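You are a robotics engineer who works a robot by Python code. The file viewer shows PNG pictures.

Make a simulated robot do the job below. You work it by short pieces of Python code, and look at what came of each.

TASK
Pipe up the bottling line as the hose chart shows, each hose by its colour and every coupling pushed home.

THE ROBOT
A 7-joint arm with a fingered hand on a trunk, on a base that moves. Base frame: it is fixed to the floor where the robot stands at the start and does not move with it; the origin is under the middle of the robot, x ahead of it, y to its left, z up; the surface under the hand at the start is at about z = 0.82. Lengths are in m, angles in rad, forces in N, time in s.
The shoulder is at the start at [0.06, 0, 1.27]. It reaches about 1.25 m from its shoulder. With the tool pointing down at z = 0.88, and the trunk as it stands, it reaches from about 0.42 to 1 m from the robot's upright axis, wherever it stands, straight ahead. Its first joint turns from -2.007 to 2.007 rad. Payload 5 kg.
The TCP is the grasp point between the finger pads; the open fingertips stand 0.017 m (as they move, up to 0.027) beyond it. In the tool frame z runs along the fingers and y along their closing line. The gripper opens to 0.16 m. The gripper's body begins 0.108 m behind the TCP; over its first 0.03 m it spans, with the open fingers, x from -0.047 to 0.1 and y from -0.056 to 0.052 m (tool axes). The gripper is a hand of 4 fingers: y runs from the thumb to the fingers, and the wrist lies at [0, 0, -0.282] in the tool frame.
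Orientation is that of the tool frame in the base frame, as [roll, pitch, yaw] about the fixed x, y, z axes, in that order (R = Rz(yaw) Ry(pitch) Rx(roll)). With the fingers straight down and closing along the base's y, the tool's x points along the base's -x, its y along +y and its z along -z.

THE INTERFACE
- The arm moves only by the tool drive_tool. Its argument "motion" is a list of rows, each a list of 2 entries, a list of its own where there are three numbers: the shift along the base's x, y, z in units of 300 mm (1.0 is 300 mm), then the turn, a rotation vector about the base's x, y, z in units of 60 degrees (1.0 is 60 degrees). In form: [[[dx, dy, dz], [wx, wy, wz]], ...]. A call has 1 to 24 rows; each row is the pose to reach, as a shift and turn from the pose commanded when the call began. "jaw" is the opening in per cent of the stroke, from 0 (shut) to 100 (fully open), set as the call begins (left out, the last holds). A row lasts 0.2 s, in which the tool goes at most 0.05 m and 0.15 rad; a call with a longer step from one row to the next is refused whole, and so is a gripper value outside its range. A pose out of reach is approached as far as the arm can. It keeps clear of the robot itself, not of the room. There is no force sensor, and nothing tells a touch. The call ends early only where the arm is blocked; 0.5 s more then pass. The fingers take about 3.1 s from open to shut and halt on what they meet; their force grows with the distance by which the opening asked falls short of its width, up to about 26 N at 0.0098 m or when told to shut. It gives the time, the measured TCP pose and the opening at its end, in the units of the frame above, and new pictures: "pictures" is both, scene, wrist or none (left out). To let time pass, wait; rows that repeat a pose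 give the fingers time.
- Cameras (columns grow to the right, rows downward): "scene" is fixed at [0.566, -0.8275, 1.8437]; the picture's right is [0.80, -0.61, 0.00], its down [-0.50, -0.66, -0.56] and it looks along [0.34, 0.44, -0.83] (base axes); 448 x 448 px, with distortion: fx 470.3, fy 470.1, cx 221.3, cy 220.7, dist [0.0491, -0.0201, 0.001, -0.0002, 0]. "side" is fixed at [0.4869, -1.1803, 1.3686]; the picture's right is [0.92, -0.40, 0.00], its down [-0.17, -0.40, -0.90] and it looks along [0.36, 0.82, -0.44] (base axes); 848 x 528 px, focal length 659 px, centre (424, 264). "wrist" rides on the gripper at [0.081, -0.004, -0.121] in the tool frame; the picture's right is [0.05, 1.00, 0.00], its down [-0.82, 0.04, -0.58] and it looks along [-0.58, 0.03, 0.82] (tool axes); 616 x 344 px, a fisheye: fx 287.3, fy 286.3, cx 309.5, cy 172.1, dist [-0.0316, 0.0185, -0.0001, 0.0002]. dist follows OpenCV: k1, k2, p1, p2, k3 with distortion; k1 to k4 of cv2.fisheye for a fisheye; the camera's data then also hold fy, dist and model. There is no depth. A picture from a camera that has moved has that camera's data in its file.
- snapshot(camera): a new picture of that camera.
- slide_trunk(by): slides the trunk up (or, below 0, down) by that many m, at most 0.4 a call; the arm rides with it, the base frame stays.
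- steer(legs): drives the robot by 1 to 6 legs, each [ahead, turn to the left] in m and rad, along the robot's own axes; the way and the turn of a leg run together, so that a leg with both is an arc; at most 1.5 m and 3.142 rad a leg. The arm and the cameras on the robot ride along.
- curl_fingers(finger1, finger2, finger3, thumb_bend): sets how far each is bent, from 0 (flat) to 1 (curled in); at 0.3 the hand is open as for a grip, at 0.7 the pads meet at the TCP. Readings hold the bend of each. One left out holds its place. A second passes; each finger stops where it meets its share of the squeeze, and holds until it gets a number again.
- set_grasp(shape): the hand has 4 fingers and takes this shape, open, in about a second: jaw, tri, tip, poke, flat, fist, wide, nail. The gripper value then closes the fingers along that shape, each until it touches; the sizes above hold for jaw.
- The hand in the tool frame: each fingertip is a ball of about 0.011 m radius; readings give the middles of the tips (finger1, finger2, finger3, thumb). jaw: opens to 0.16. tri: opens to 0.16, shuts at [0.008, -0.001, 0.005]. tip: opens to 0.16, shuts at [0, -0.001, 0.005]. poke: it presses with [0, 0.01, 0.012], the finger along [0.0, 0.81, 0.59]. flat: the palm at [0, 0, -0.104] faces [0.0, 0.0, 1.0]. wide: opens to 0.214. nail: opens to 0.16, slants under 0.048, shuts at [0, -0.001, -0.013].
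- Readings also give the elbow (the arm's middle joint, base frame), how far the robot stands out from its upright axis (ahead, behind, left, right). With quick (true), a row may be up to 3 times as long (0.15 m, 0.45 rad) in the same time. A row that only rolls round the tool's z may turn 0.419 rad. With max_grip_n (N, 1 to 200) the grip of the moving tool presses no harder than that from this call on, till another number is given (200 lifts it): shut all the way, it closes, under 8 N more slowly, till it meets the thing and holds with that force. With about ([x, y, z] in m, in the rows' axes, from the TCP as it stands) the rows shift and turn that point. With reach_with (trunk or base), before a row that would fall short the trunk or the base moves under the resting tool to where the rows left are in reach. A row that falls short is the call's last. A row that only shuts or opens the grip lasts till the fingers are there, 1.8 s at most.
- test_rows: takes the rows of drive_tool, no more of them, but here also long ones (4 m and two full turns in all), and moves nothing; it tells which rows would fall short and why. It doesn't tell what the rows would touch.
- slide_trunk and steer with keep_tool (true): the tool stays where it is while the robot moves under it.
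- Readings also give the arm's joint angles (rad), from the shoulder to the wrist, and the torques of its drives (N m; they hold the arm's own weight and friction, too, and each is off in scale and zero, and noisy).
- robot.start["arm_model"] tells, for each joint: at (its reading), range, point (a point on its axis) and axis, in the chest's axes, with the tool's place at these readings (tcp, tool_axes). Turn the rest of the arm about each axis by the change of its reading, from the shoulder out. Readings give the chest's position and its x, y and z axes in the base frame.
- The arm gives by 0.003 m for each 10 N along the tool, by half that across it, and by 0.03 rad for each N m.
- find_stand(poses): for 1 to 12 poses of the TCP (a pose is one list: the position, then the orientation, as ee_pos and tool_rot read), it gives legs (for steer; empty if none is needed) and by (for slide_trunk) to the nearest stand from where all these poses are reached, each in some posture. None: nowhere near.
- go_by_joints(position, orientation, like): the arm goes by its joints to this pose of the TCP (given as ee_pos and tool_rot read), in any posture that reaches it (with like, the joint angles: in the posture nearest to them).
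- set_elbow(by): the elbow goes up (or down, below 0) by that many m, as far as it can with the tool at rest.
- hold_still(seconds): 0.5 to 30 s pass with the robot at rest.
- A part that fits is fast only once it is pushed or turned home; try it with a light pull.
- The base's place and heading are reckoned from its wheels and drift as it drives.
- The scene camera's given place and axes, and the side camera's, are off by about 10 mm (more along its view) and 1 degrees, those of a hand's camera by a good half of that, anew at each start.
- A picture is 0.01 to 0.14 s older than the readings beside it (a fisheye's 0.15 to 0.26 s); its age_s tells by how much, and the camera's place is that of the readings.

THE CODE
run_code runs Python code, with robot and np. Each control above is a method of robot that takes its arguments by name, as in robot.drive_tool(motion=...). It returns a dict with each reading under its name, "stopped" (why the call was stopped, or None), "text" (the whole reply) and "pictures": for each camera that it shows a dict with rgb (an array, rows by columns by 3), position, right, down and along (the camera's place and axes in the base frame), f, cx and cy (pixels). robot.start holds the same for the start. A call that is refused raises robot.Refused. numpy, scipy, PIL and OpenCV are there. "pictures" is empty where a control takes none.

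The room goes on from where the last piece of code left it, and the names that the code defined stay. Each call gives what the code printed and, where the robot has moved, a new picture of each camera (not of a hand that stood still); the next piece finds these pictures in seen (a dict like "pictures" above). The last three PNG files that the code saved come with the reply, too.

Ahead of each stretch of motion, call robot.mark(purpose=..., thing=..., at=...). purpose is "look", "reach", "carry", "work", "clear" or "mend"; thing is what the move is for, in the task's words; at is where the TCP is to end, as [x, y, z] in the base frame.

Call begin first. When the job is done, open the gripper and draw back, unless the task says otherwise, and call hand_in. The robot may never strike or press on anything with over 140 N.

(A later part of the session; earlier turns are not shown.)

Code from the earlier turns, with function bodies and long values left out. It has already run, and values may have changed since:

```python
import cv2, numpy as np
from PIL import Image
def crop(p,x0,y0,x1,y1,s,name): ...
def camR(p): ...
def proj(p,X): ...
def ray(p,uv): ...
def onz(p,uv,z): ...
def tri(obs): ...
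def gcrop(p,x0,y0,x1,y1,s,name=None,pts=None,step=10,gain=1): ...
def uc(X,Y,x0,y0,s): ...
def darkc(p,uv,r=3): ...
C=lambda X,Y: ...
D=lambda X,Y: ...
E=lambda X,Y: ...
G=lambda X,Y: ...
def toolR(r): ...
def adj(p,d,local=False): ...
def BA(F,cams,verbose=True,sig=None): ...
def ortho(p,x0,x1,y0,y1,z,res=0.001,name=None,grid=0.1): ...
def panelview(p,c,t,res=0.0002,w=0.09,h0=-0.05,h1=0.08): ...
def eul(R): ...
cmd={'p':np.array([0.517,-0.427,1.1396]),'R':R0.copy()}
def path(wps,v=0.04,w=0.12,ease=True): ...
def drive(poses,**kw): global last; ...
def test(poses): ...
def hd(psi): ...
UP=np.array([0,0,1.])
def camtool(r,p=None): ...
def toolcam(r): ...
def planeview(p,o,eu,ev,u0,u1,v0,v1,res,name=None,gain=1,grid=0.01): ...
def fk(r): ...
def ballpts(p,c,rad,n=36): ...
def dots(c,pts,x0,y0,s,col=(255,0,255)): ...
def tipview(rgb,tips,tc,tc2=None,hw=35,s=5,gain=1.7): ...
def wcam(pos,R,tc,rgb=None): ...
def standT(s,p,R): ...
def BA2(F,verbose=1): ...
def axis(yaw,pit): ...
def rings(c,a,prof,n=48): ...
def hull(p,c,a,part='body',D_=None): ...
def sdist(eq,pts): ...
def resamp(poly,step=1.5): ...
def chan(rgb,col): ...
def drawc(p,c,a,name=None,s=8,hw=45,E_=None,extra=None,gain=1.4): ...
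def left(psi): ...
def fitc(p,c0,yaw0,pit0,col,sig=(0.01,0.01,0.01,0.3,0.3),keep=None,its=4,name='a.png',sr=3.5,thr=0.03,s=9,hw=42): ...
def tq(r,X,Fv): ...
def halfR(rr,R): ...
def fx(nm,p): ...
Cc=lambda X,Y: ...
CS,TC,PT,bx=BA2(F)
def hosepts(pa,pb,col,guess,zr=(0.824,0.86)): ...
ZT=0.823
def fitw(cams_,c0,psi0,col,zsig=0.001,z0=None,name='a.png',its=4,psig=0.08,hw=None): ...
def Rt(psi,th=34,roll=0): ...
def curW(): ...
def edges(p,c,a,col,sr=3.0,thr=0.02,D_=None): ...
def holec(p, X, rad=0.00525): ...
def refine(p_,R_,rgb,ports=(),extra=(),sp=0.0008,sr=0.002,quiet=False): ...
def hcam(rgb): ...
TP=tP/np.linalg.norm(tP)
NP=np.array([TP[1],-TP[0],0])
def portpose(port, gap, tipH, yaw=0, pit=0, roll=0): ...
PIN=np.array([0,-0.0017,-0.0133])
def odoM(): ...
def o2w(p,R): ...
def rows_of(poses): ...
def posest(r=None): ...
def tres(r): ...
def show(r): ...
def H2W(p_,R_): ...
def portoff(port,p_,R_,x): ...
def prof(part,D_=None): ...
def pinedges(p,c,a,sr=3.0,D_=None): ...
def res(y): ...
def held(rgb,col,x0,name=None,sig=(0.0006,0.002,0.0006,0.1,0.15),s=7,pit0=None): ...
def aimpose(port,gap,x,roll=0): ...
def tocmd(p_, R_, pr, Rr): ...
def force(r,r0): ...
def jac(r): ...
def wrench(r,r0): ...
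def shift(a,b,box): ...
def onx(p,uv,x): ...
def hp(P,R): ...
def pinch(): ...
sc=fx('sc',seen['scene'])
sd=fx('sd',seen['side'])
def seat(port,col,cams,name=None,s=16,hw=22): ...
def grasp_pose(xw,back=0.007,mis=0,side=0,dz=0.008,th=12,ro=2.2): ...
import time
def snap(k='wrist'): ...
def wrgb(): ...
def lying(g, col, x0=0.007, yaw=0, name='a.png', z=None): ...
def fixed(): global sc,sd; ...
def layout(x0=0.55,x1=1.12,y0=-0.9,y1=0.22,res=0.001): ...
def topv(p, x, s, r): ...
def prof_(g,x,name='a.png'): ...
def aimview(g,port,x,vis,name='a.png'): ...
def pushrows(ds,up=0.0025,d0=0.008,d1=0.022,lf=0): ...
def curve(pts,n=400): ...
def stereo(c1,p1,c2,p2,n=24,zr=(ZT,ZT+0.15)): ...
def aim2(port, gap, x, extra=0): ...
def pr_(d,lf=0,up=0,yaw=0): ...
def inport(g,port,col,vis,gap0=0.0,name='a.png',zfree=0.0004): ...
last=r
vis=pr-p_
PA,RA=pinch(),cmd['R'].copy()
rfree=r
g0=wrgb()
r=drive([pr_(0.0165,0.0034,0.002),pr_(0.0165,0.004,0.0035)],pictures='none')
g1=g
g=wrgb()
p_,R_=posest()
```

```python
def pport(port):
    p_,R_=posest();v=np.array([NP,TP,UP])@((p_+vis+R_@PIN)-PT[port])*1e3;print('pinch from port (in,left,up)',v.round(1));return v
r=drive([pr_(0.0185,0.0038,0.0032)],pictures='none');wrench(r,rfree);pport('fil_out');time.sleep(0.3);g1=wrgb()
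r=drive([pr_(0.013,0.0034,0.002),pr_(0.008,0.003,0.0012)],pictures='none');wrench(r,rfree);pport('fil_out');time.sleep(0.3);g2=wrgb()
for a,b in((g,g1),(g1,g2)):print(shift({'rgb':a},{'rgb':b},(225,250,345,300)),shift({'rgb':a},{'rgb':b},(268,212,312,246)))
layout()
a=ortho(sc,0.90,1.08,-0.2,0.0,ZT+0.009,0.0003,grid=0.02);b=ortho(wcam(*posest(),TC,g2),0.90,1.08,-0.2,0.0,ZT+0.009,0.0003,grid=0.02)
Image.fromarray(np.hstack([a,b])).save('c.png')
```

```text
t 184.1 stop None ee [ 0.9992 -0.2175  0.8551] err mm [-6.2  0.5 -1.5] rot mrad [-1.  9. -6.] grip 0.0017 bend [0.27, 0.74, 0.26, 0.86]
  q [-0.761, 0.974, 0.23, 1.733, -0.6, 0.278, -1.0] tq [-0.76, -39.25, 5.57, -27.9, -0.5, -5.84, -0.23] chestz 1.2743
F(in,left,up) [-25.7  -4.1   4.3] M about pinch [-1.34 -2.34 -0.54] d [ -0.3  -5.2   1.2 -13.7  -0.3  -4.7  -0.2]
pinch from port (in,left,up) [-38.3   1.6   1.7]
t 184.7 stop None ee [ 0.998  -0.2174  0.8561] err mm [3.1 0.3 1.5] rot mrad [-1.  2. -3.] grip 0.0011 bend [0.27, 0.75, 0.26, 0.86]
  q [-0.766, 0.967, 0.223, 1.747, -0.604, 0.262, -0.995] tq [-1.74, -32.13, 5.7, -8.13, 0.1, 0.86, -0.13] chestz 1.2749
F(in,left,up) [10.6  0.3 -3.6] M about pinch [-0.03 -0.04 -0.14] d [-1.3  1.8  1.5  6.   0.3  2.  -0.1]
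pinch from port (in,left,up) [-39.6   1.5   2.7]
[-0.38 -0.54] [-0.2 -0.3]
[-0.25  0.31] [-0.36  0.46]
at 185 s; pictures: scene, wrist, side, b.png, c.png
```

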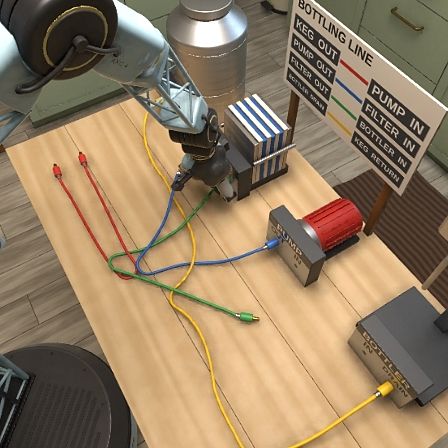

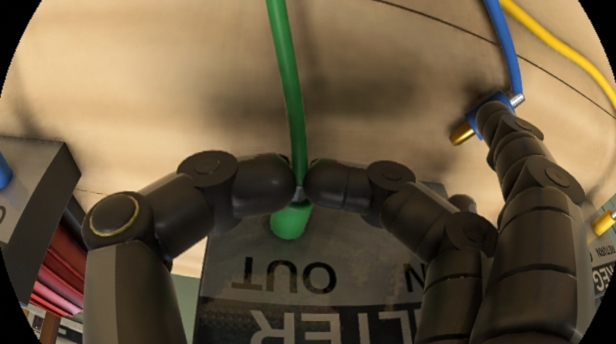

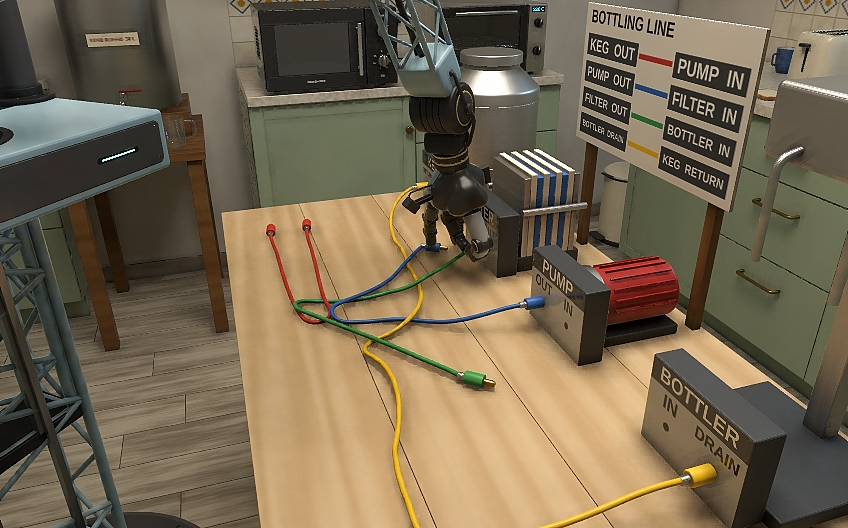

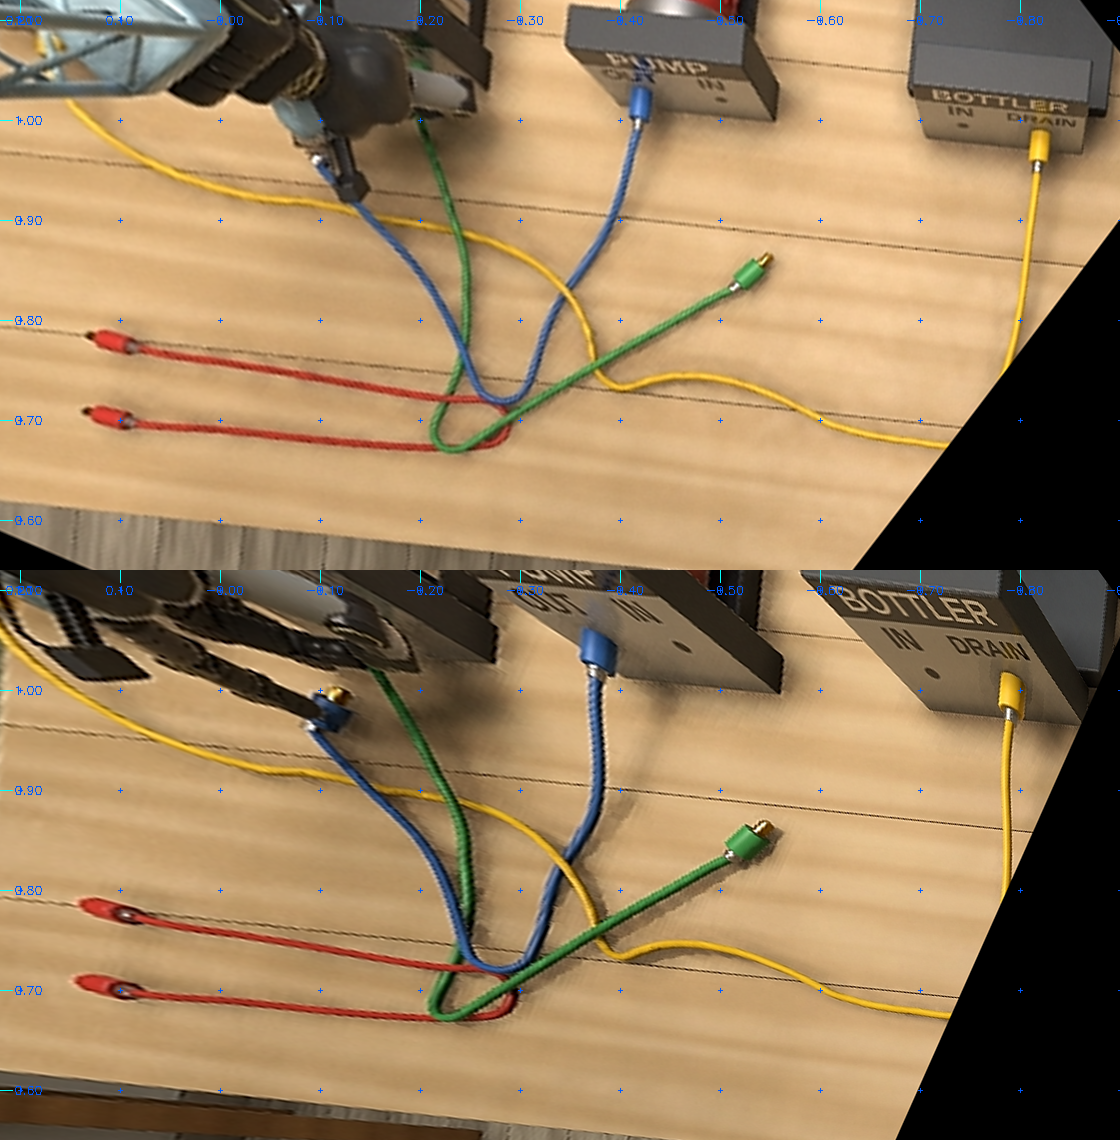

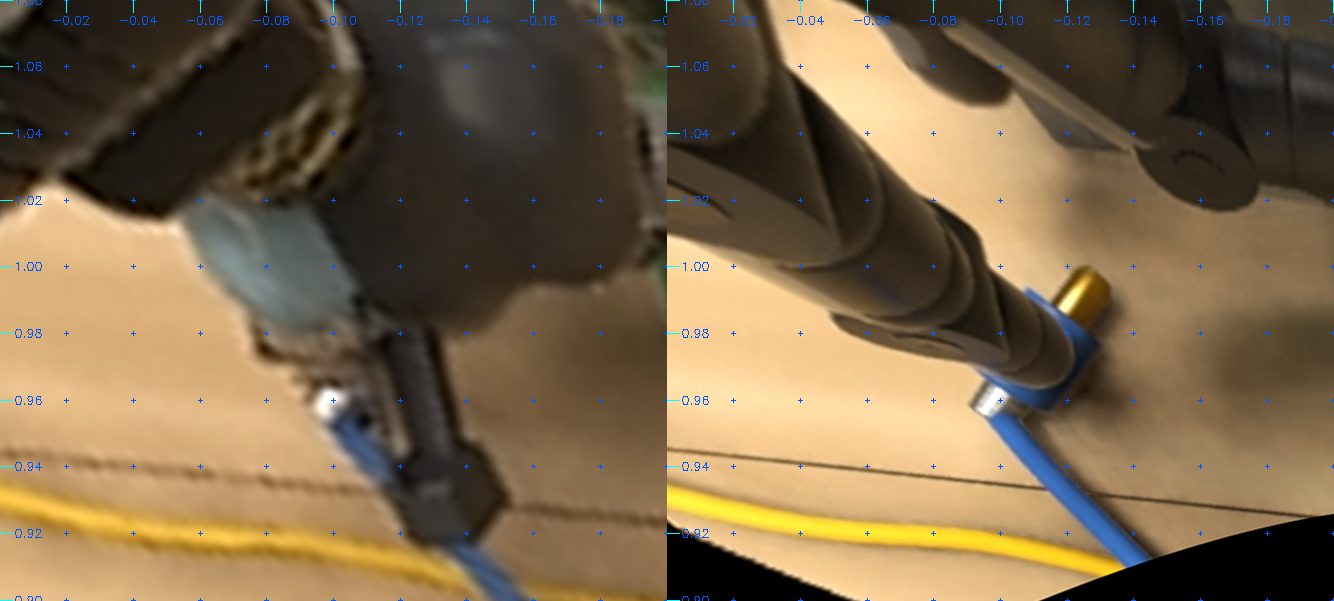

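```python
xw=np.array([0.974,-0.110,ZT+0.009,np.radians(-36),0])
Pg,Rg=grasp_pose(xw,0.007,0,0)
p0=pr_(0.011,0.003,0.0015);P0=p0[0]+p0[1]@PIN;R_0=p0[1]
wps=[hp(P0-NP*0.018+UP*0.028,R_0),hp([0.962,-0.155,0.897],Rt(-17,12,2.2)),hp(Pg+UP*0.042,Rg)]
robot.mark(purpose='clear',thing='green coupling in FILTER OUT',at=wps[0][0].tolist())
drive([p0],pictures='none');drive([p0],jaw=17,pictures='none')
robot.mark(purpose='reach',thing='blue coupling for FILTER IN',at=hp(Pg,Rg)[0].tolist())
r=drive(path(wps,v=0.022,w=0.1),pictures='none')
time.sleep(0.4);g=wrgb();p_,R_=posest();W=wcam(p_,R_,TC,g);fixed()
seat('fil_out','g',[sd,sc],'b.png',s=12,hw=20)
xw=fitw([W],xw,-36,'b',zsig=0.0001,psig=0.003)
ortho(W,0.88,1.1,-0.22,0.04,ZT+0.009,0.00025,'c.png',grid=0.02);
```

```text
t 185.1 stop None ee [ 0.9983 -0.2174  0.8561] err mm [0.4 0.6 1.2] rot mrad [-3.  4. -3.] grip 0.0011 bend [0.27, 0.75, 0.26, 0.86]
  q [-0.764, 0.969, 0.227, 1.744, -0.604, 0.267, -0.998] tq [-0.97, -33.3, 4.7, -11.94, 0.02, -0.16, -0.05] chestz 1.2749
t 186.4 stop None ee [ 0.998  -0.2173  0.8544] err mm [ 0.1  0.7 -0.5] rot mrad [ 2.  3. -0.] grip 0.0277 bend [0.03, 0.68, 0.02, 0.53]
  q [-0.764, 0.97, 0.225, 1.744, -0.604, 0.265, -0.997] tq [-0.62, -35.54, 4.1, -13.71, -0.11, -0.6, 0.0] chestz 1.2749
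t 188.9 stop None ee [ 0.9731 -0.1047  0.8614] err mm [1.2 1.1 1.3] rot mrad [2. 0. 2.] grip 0.0276 bend [0.03, 0.68, 0.02, 0.54]
  q [-1.204, 0.96, -0.065, 1.705, -0.297, 0.339, -0.328] tq [-0.7, -35.33, -0.44, -14.19, -0.15, -0.41, -0.07] chestz 1.2749
centre [ 0.9739 -0.1102  0.8328] yaw,pitch [-38.3   0. ] [91]
at 189 s; pictures: scene, wrist, side, b.png, a.png, c.png
```

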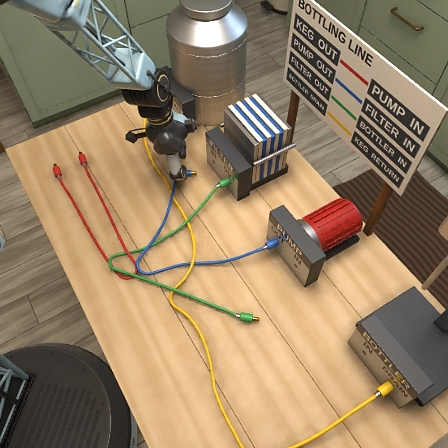

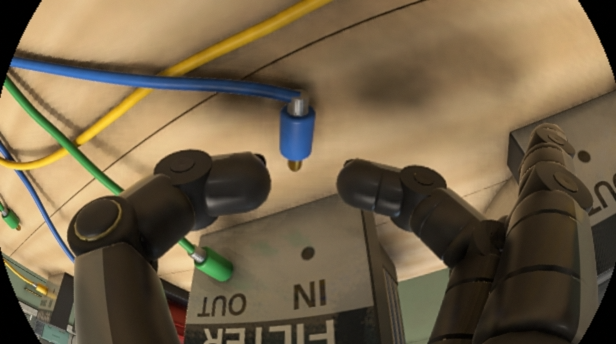

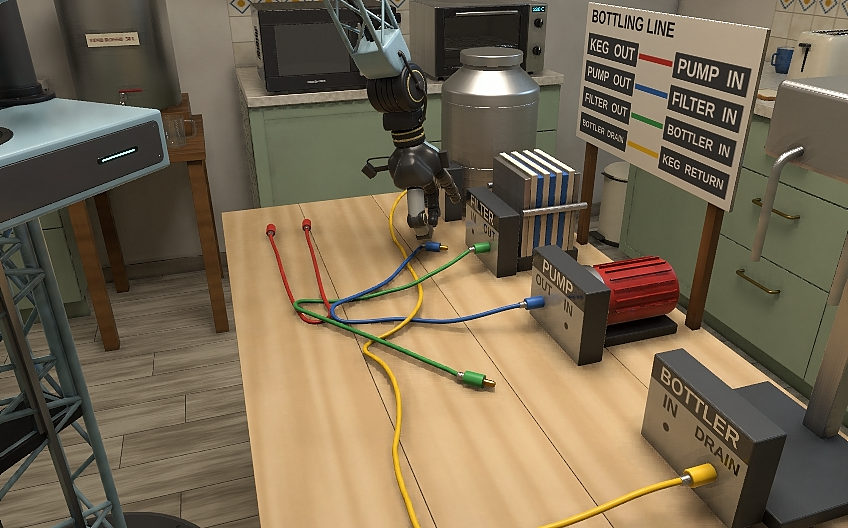

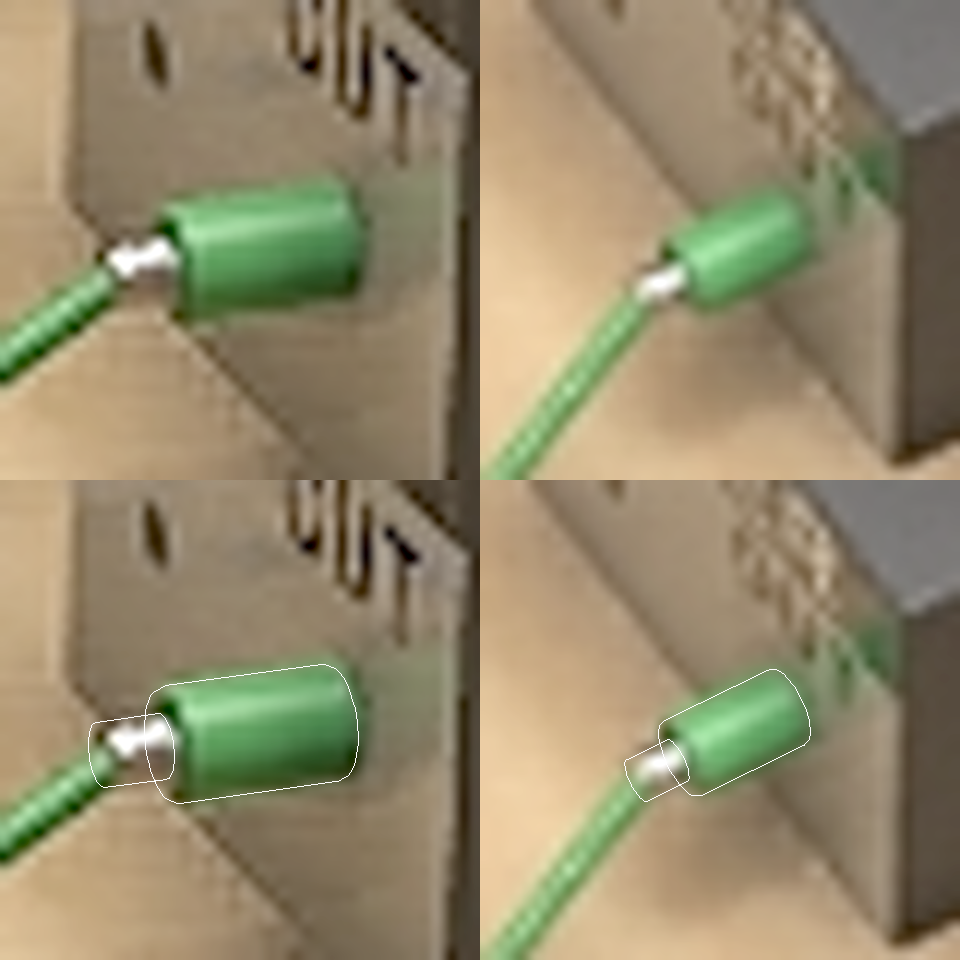

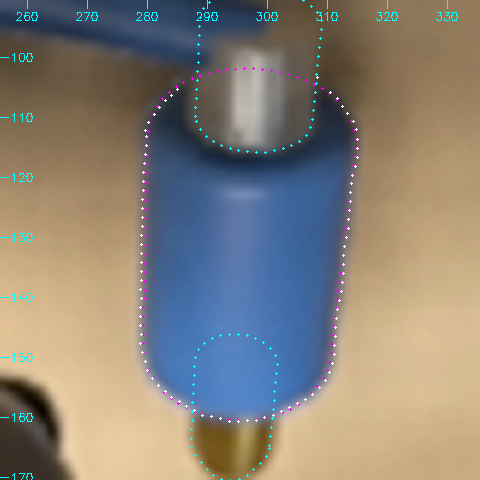

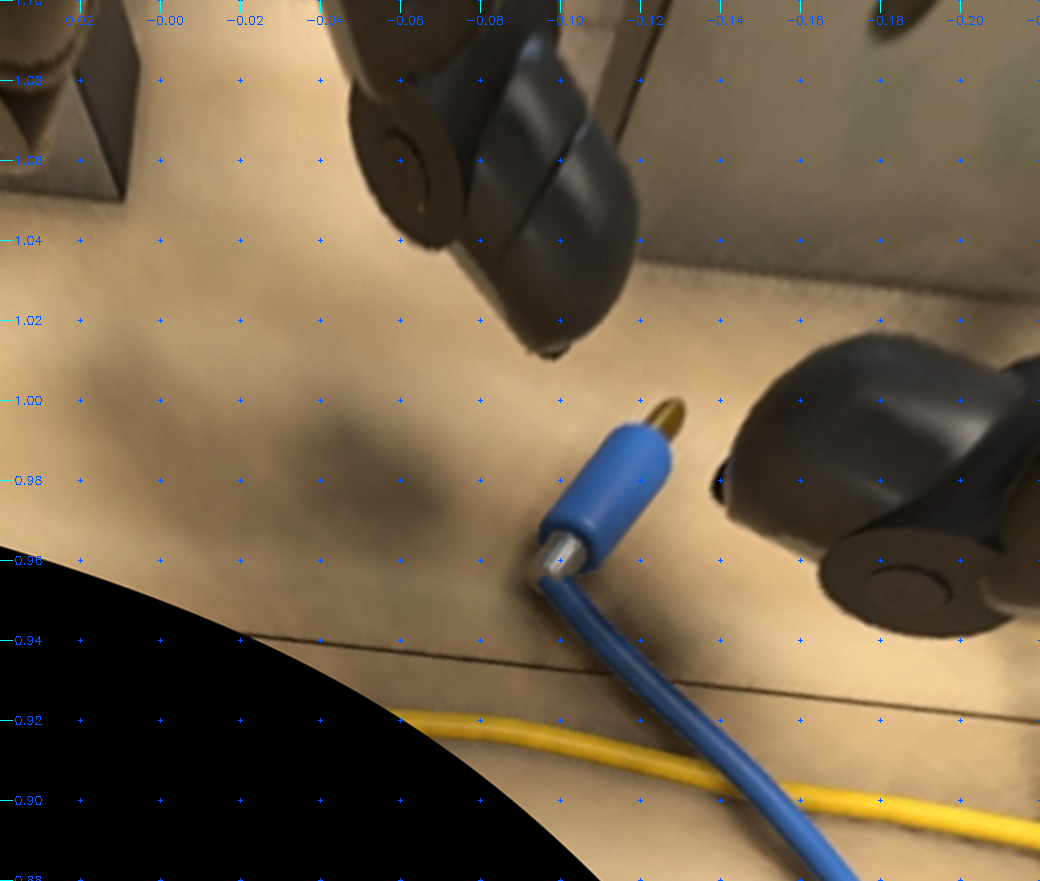

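```python
def pick(xw,col,back=0.008,mis=0,ro=2.2,want=0.0075):
    global g,rfree
    Pg,Rg=grasp_pose(xw,back,mis,0.0,ro=ro);psi=np.degrees(xw[3]);rfree=last
    ps=path([hp(Pg+UP*0.014,Rg)],v=0.012,w=0.1,ease=False)+[hp(Pg+UP*0.007,Rg),hp(Pg+UP*0.003,Rg),hp(Pg,Rg)]
    r=drive(ps,pictures='none');force(r,rfree)
    time.sleep(0.25);g=wrgb();x0=lying(g,col,back,-mis,name='b.png')
    lead=(cmd['p']-posest()[0])@hd(psi)
    ok=0.004<x0[0]<0.0105 and abs(x0[1])<0.004 and x0[2]>-0.0022 and not r['stopped']
    if not ok: print('NOT CLOSED');return None
    Pg=Pg+hd(psi)*np.clip(x0[0]-lead-want,-0.003,0.002)
    drive([hp(Pg,Rg)]*5,jaw=0,pictures='none');return Pg,Rg,x0
res=pick(xw,'b')
if res:
    Pg,Rg,x0=res;xh=np.array([0.006,-0.001,0,0,0.])
    pa,Ra=aimpose('fil_in',0.018,xh)
    robot.mark(purpose='carry',thing='blue coupling to FILTER IN',at=pa.tolist())
    drive([hp(Pg+UP*z,Rg) for z in(0.003,0.006,0.011)]+[hp(Pg+UP*0.018+[0,-0.001,0],Rt(-37,12,2.2)),hp(Pg+UP*0.027+[0.001,-0.004,0],Rt(-33,12,2.2)),hp(Pg+UP*0.035+[0.004,-0.011,0],Rt(-27,12,2.2)),hp(Pg+UP*0.039+[0.009,-0.02,0],Rt(-20,12,2.2)),hp(Pg+UP*0.039+[0.015,-0.029,0],Rt(-13,12,2.2)),hp(Pg+UP*0.037+[0.019,-0.035,0],Rt(-8,12,2.2)),(pa,Ra)],pictures='none')
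    time.sleep(0.4);g=wrgb();xh,tip,im=held(g,'b',xh,name='a.png')
    p_,R_=posest();pr,Rr=refine(p_,R_,g,['fil_in']);portoff('fil_in',pr,Rr,xh);vis=pr-p_
```

```text
t 190.5 stop None ee [ 0.9702 -0.1056  0.8204] err mm [-1.  -0.4  2.3] rot mrad [-1. -0.  5.] grip 0.0283 bend [0.03, 0.68, 0.02, 0.54]
  q [-1.223, 1.03, -0.086, 1.679, -0.284, 0.302, -0.286] tq [-0.81, -32.0, 1.49, -11.66, 0.04, -0.13, -0.14] chestz 1.275
force on hand N: in 1.8 left -1.1 up 4.5
centre in hand mm [10.3  0.7 -1.3] yaw 0.2 105
t 192.0 stop None ee [ 0.9719 -0.1062  0.8195] err mm [-0.8  0.3  1.4] rot mrad [ 8. -3.  4.] grip 0.0132 bend [0.07, 0.73, 0.13, 0.56]
  q [-1.216, 1.031, -0.08, 1.681, -0.284, 0.293, -0.291] tq [-0.26, -32.85, -0.34, -10.67, -0.21, 0.45, -0.25] chestz 1.2749
t 194.5 stop None ee [ 0.9939 -0.1391  0.8514] err mm [ 1.5  1.1 -1.9] rot mrad [-1.  0.  2.] grip 0.0117 bend [0.27, 0.73, 0.28, 0.56]
  q [-0.951, 0.974, 0.147, 1.714, -0.532, 0.283, -0.78] tq [-0.54, -34.79, 3.29, -14.72, -0.12, -0.35, -0.01] chestz 1.2749
held centre [ 6.2 -1.   1.1] yaw,pitch [-0.6 -0.5] tip [35.2 -1.3  0.9] n 50 15
fil_in seen off mm (left,up) -0.5 -0.6 dia 9.8
pose corr [ 0.3  0.4  0.5 -0.1 -0.1  0.1] res [0.1 0.1]
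tip - port: in -16.2 left 1.4 up -0.5 mm; axis yaw -0.5 pitch -0.5
at 194 s; pictures: scene, wrist, side, b.png, a.png
```

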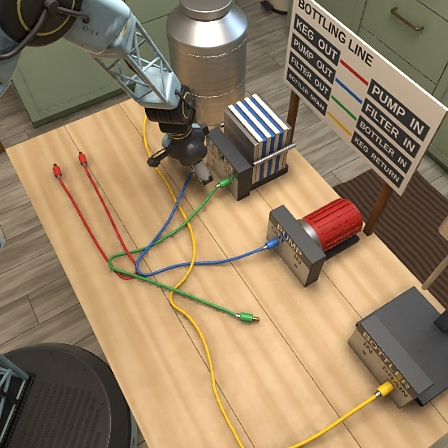

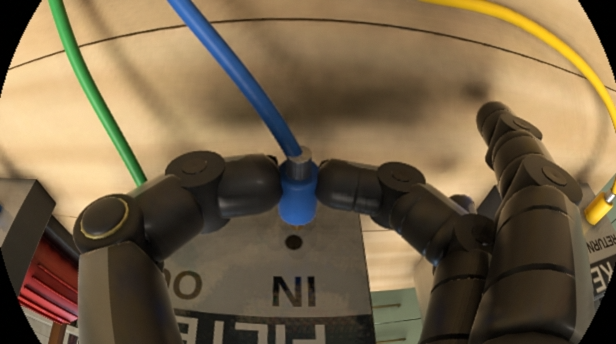

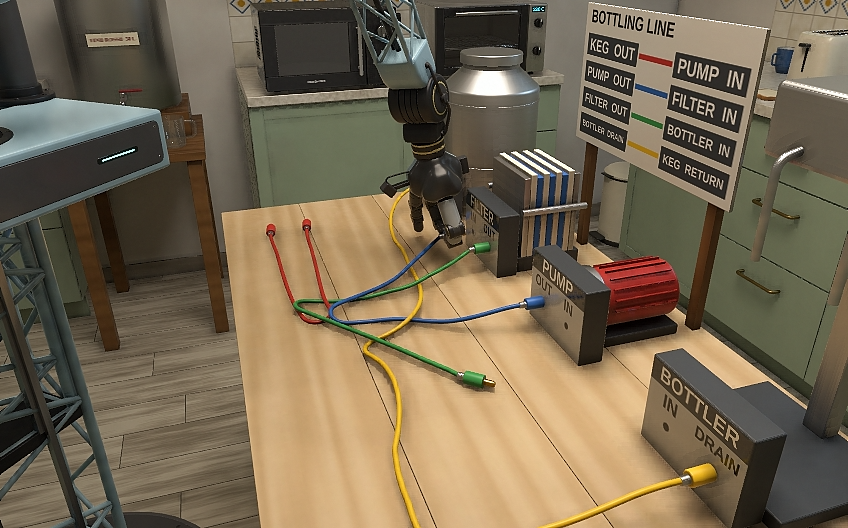

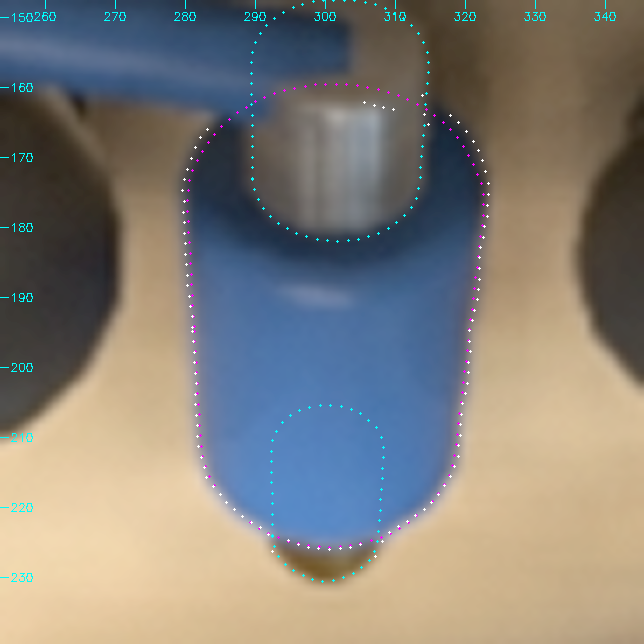

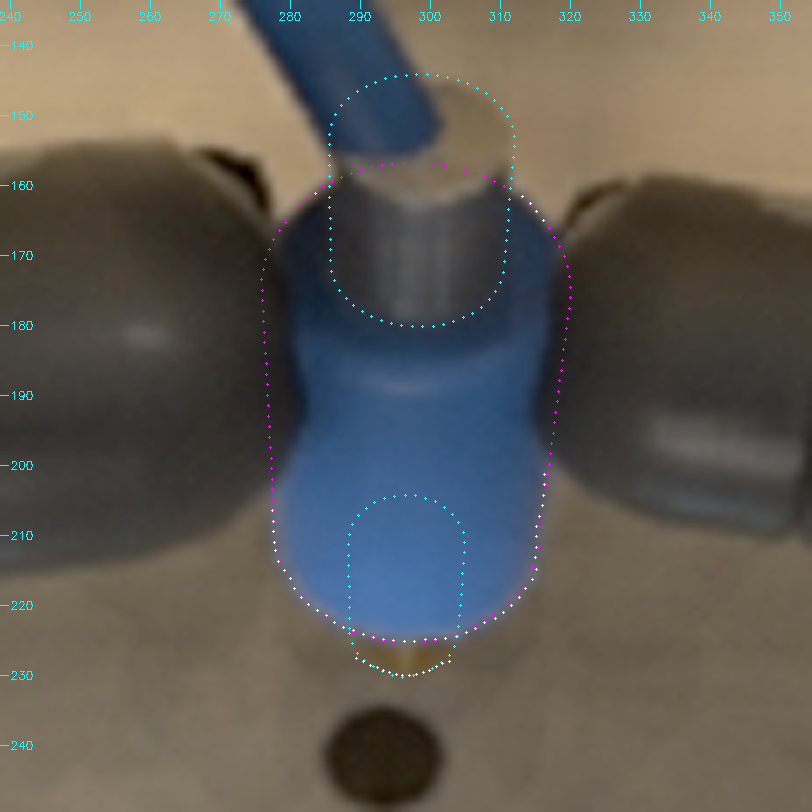

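```python
xh=np.array([0.0068,-0.001,0.0005,np.radians(-0.6),np.radians(-0.4)])
def tomouth(port,xh,extra=0,k=0.5,gap=0.003):
    global g,rfree,PA,RA
    pa,Ra=aim2(port,gap,xh,extra);p_,R_=posest();pc=pa-vis-k*(p_-cmd['p'])
    rfree=drive(path([(pc,Ra)],v=0.006,w=0.03,ease=False),pictures='none')
    time.sleep(0.35);g=wrgb();p_,R_=posest();o=portoff(port,p_+vis,R_,xh);aimview(g,port,xh,vis);PA,RA=pinch(),cmd['R'].copy();return o[0]
robot.mark(purpose='work',thing='blue coupling into FILTER IN',at=aimpose('fil_in',-0.0145,xh)[0].tolist())
o=tomouth('fil_in',xh)
```

```text
t 195.6 stop None ee [ 1.0063 -0.1424  0.8532] err mm [ 0.7  0.3 -0. ] rot mrad [-2.  3. -1.] grip 0.0115 bend [0.28, 0.73, 0.28, 0.56]
  q [-0.941, 0.986, 0.154, 1.682, -0.538, 0.3, -0.796] tq [-1.55, -35.91, 3.28, -14.26, -0.18, -0.83, 0.02] chestz 1.2749
tip - port: in -3.0 left -0.2 up 0.9 mm; axis yaw -0.0 pitch -0.1
at 196 s; pictures: scene, wrist, side, a.png
```

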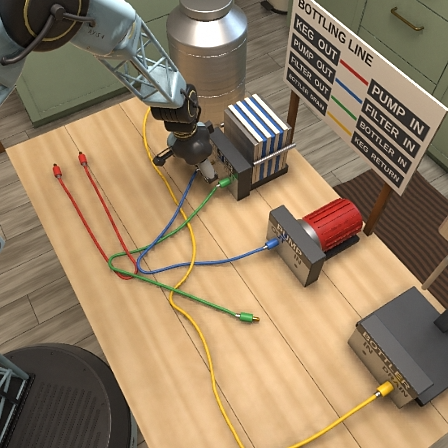

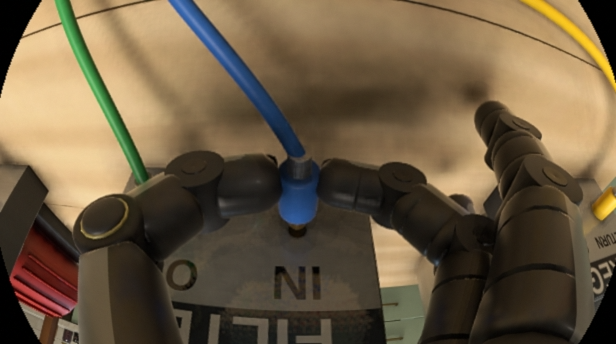

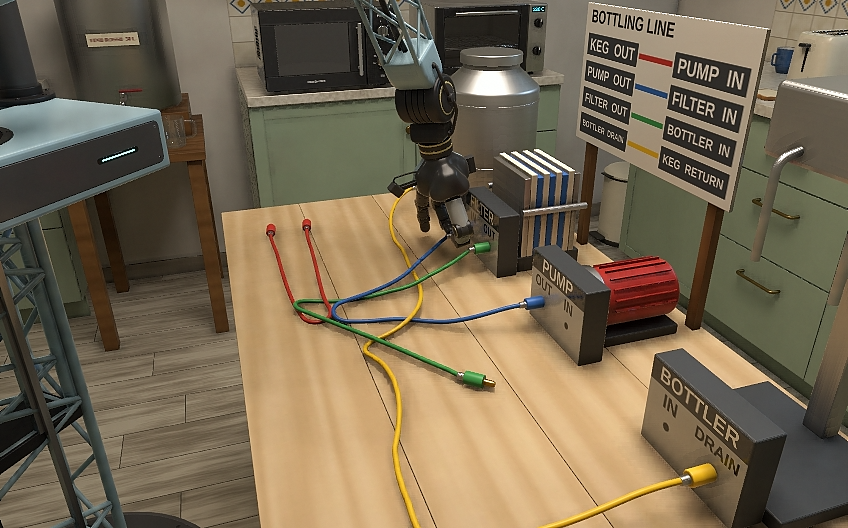

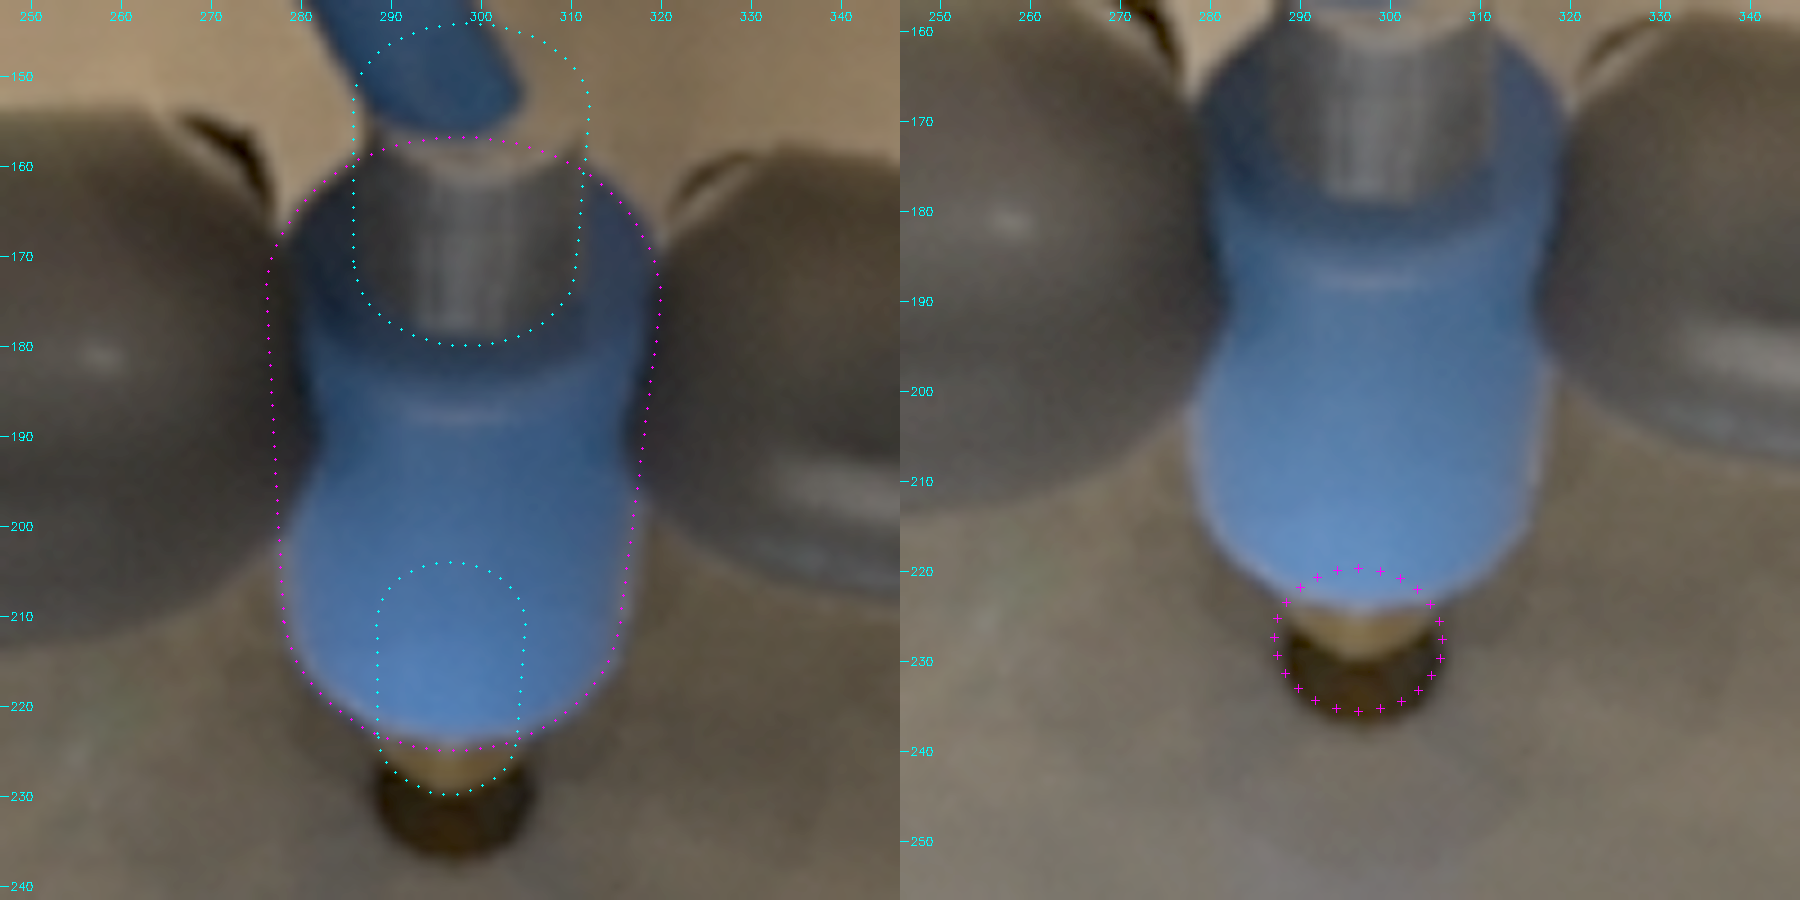

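```python
r=drive([pr_(0.004,0.0003,0),pr_(0.008,0.0006,0.0005),pr_(0.012,0.001,0.0012),pr_(0.016,0.0012,0.002),pr_(0.0195,0.0012,0.0025),pr_(0.0225,0.0012,0.0025)],pictures='none');wrench(r,rfree)
time.sleep(0.3);g=wrgb();p_,R_=posest();portoff('fil_in',p_+vis,R_,xh);aimview(g,'fil_in',xh,vis)
```

```text
t 197.1 stop None ee [ 1.0243 -0.1436  0.8539] err mm [-3.8  0.2 -1.8] rot mrad [-3.  2. -1.] grip 0.0116 bend [0.27, 0.73, 0.27, 0.56]
  q [-0.922, 1.007, 0.176, 1.625, -0.534, 0.342, -0.819] tq [-0.11, -39.46, 3.1, -26.38, -0.58, -4.67, -0.09] chestz 1.2745
F(in,left,up) [-24.7  -4.9   6.5] M about pinch [-0.61 -2.66 -0.27] d [  1.4  -2.8  -0.5 -11.7  -0.4  -3.8  -0.1]
tip - port: in 15.0 left 0.4 up 1.6 mm; axis yaw -0.0 pitch -0.0
at 197 s; pictures: scene, wrist, side, a.png
```

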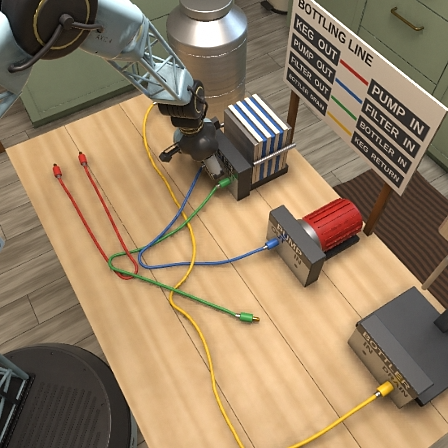

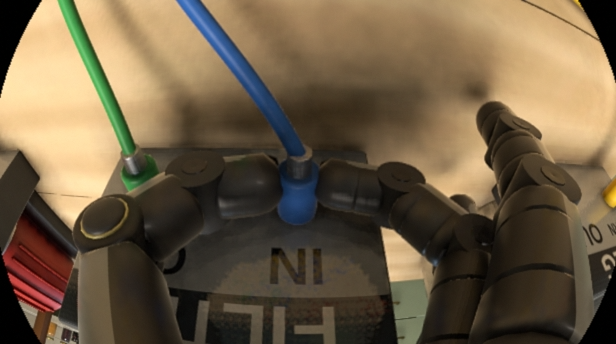

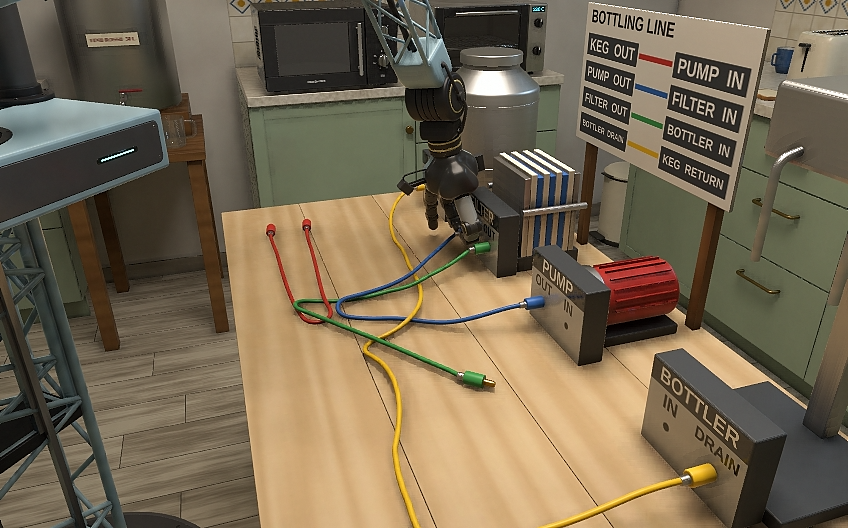

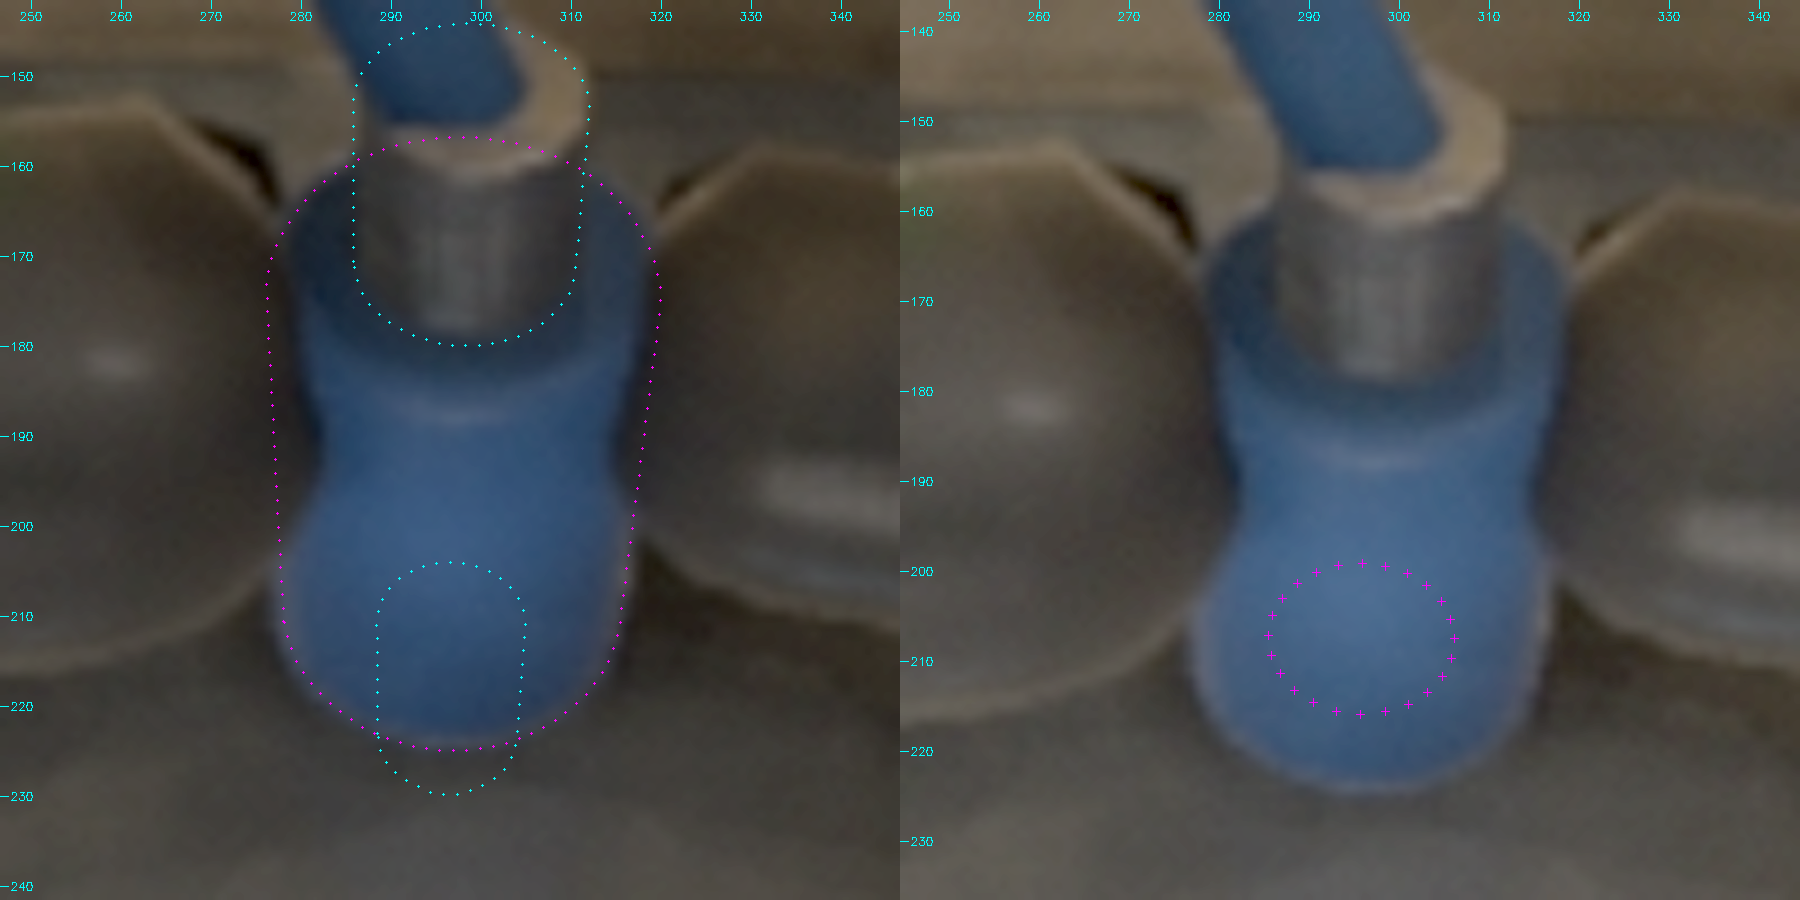

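```python
r=drive([pr_(0.019,0.001,0.0018),pr_(0.0145,0.0008,0.001)],pictures='none');wrench(r,rfree)
time.sleep(0.3);g1=wrgb();p_,R_=posest();portoff('fil_in',p_+vis,R_,xh)
print(shift({'rgb':g},{'rgb':g1},(260,240,335,295)),shift({'rgb':g},{'rgb':g1},(284,150,314,228)))
layout()
a=ortho(sc,0.66,0.84,-0.02,0.18,ZT+0.009,0.0003,grid=0.02);b=ortho(sd,0.66,0.84,-0.02,0.18,ZT+0.009,0.0003,grid=0.02)
Image.fromarray(np.hstack([a,b])).save('c.png');gcrop(sd,270,260,450,380,8,'a.png');
```

```text
t 197.6 stop None ee [ 1.0234 -0.1436  0.8542] err mm [ 3.3 -0.2 -0. ] rot mrad [-2. -1. -1.] grip 0.0115 bend [0.27, 0.73, 0.27, 0.56]
  q [-0.925, 1.004, 0.171, 1.634, -0.534, 0.332, -0.813] tq [-1.38, -34.79, 4.43, -10.95, -0.05, 0.17, -0.11] chestz 1.2746
F(in,left,up) [ 6.4  1.9 -1. ] M about pinch [-0.57  0.15 -0.31] d [ 0.2  1.7  0.9  3.7  0.1  1.  -0.1]
tip - port: in 14.1 left 0.3 up 1.9 mm; axis yaw -0.0 pitch 0.0
[-0.2  -0.55] [0.27 0.33]
at 198 s; pictures: scene, wrist, side, b.png, c.png, a.png
```

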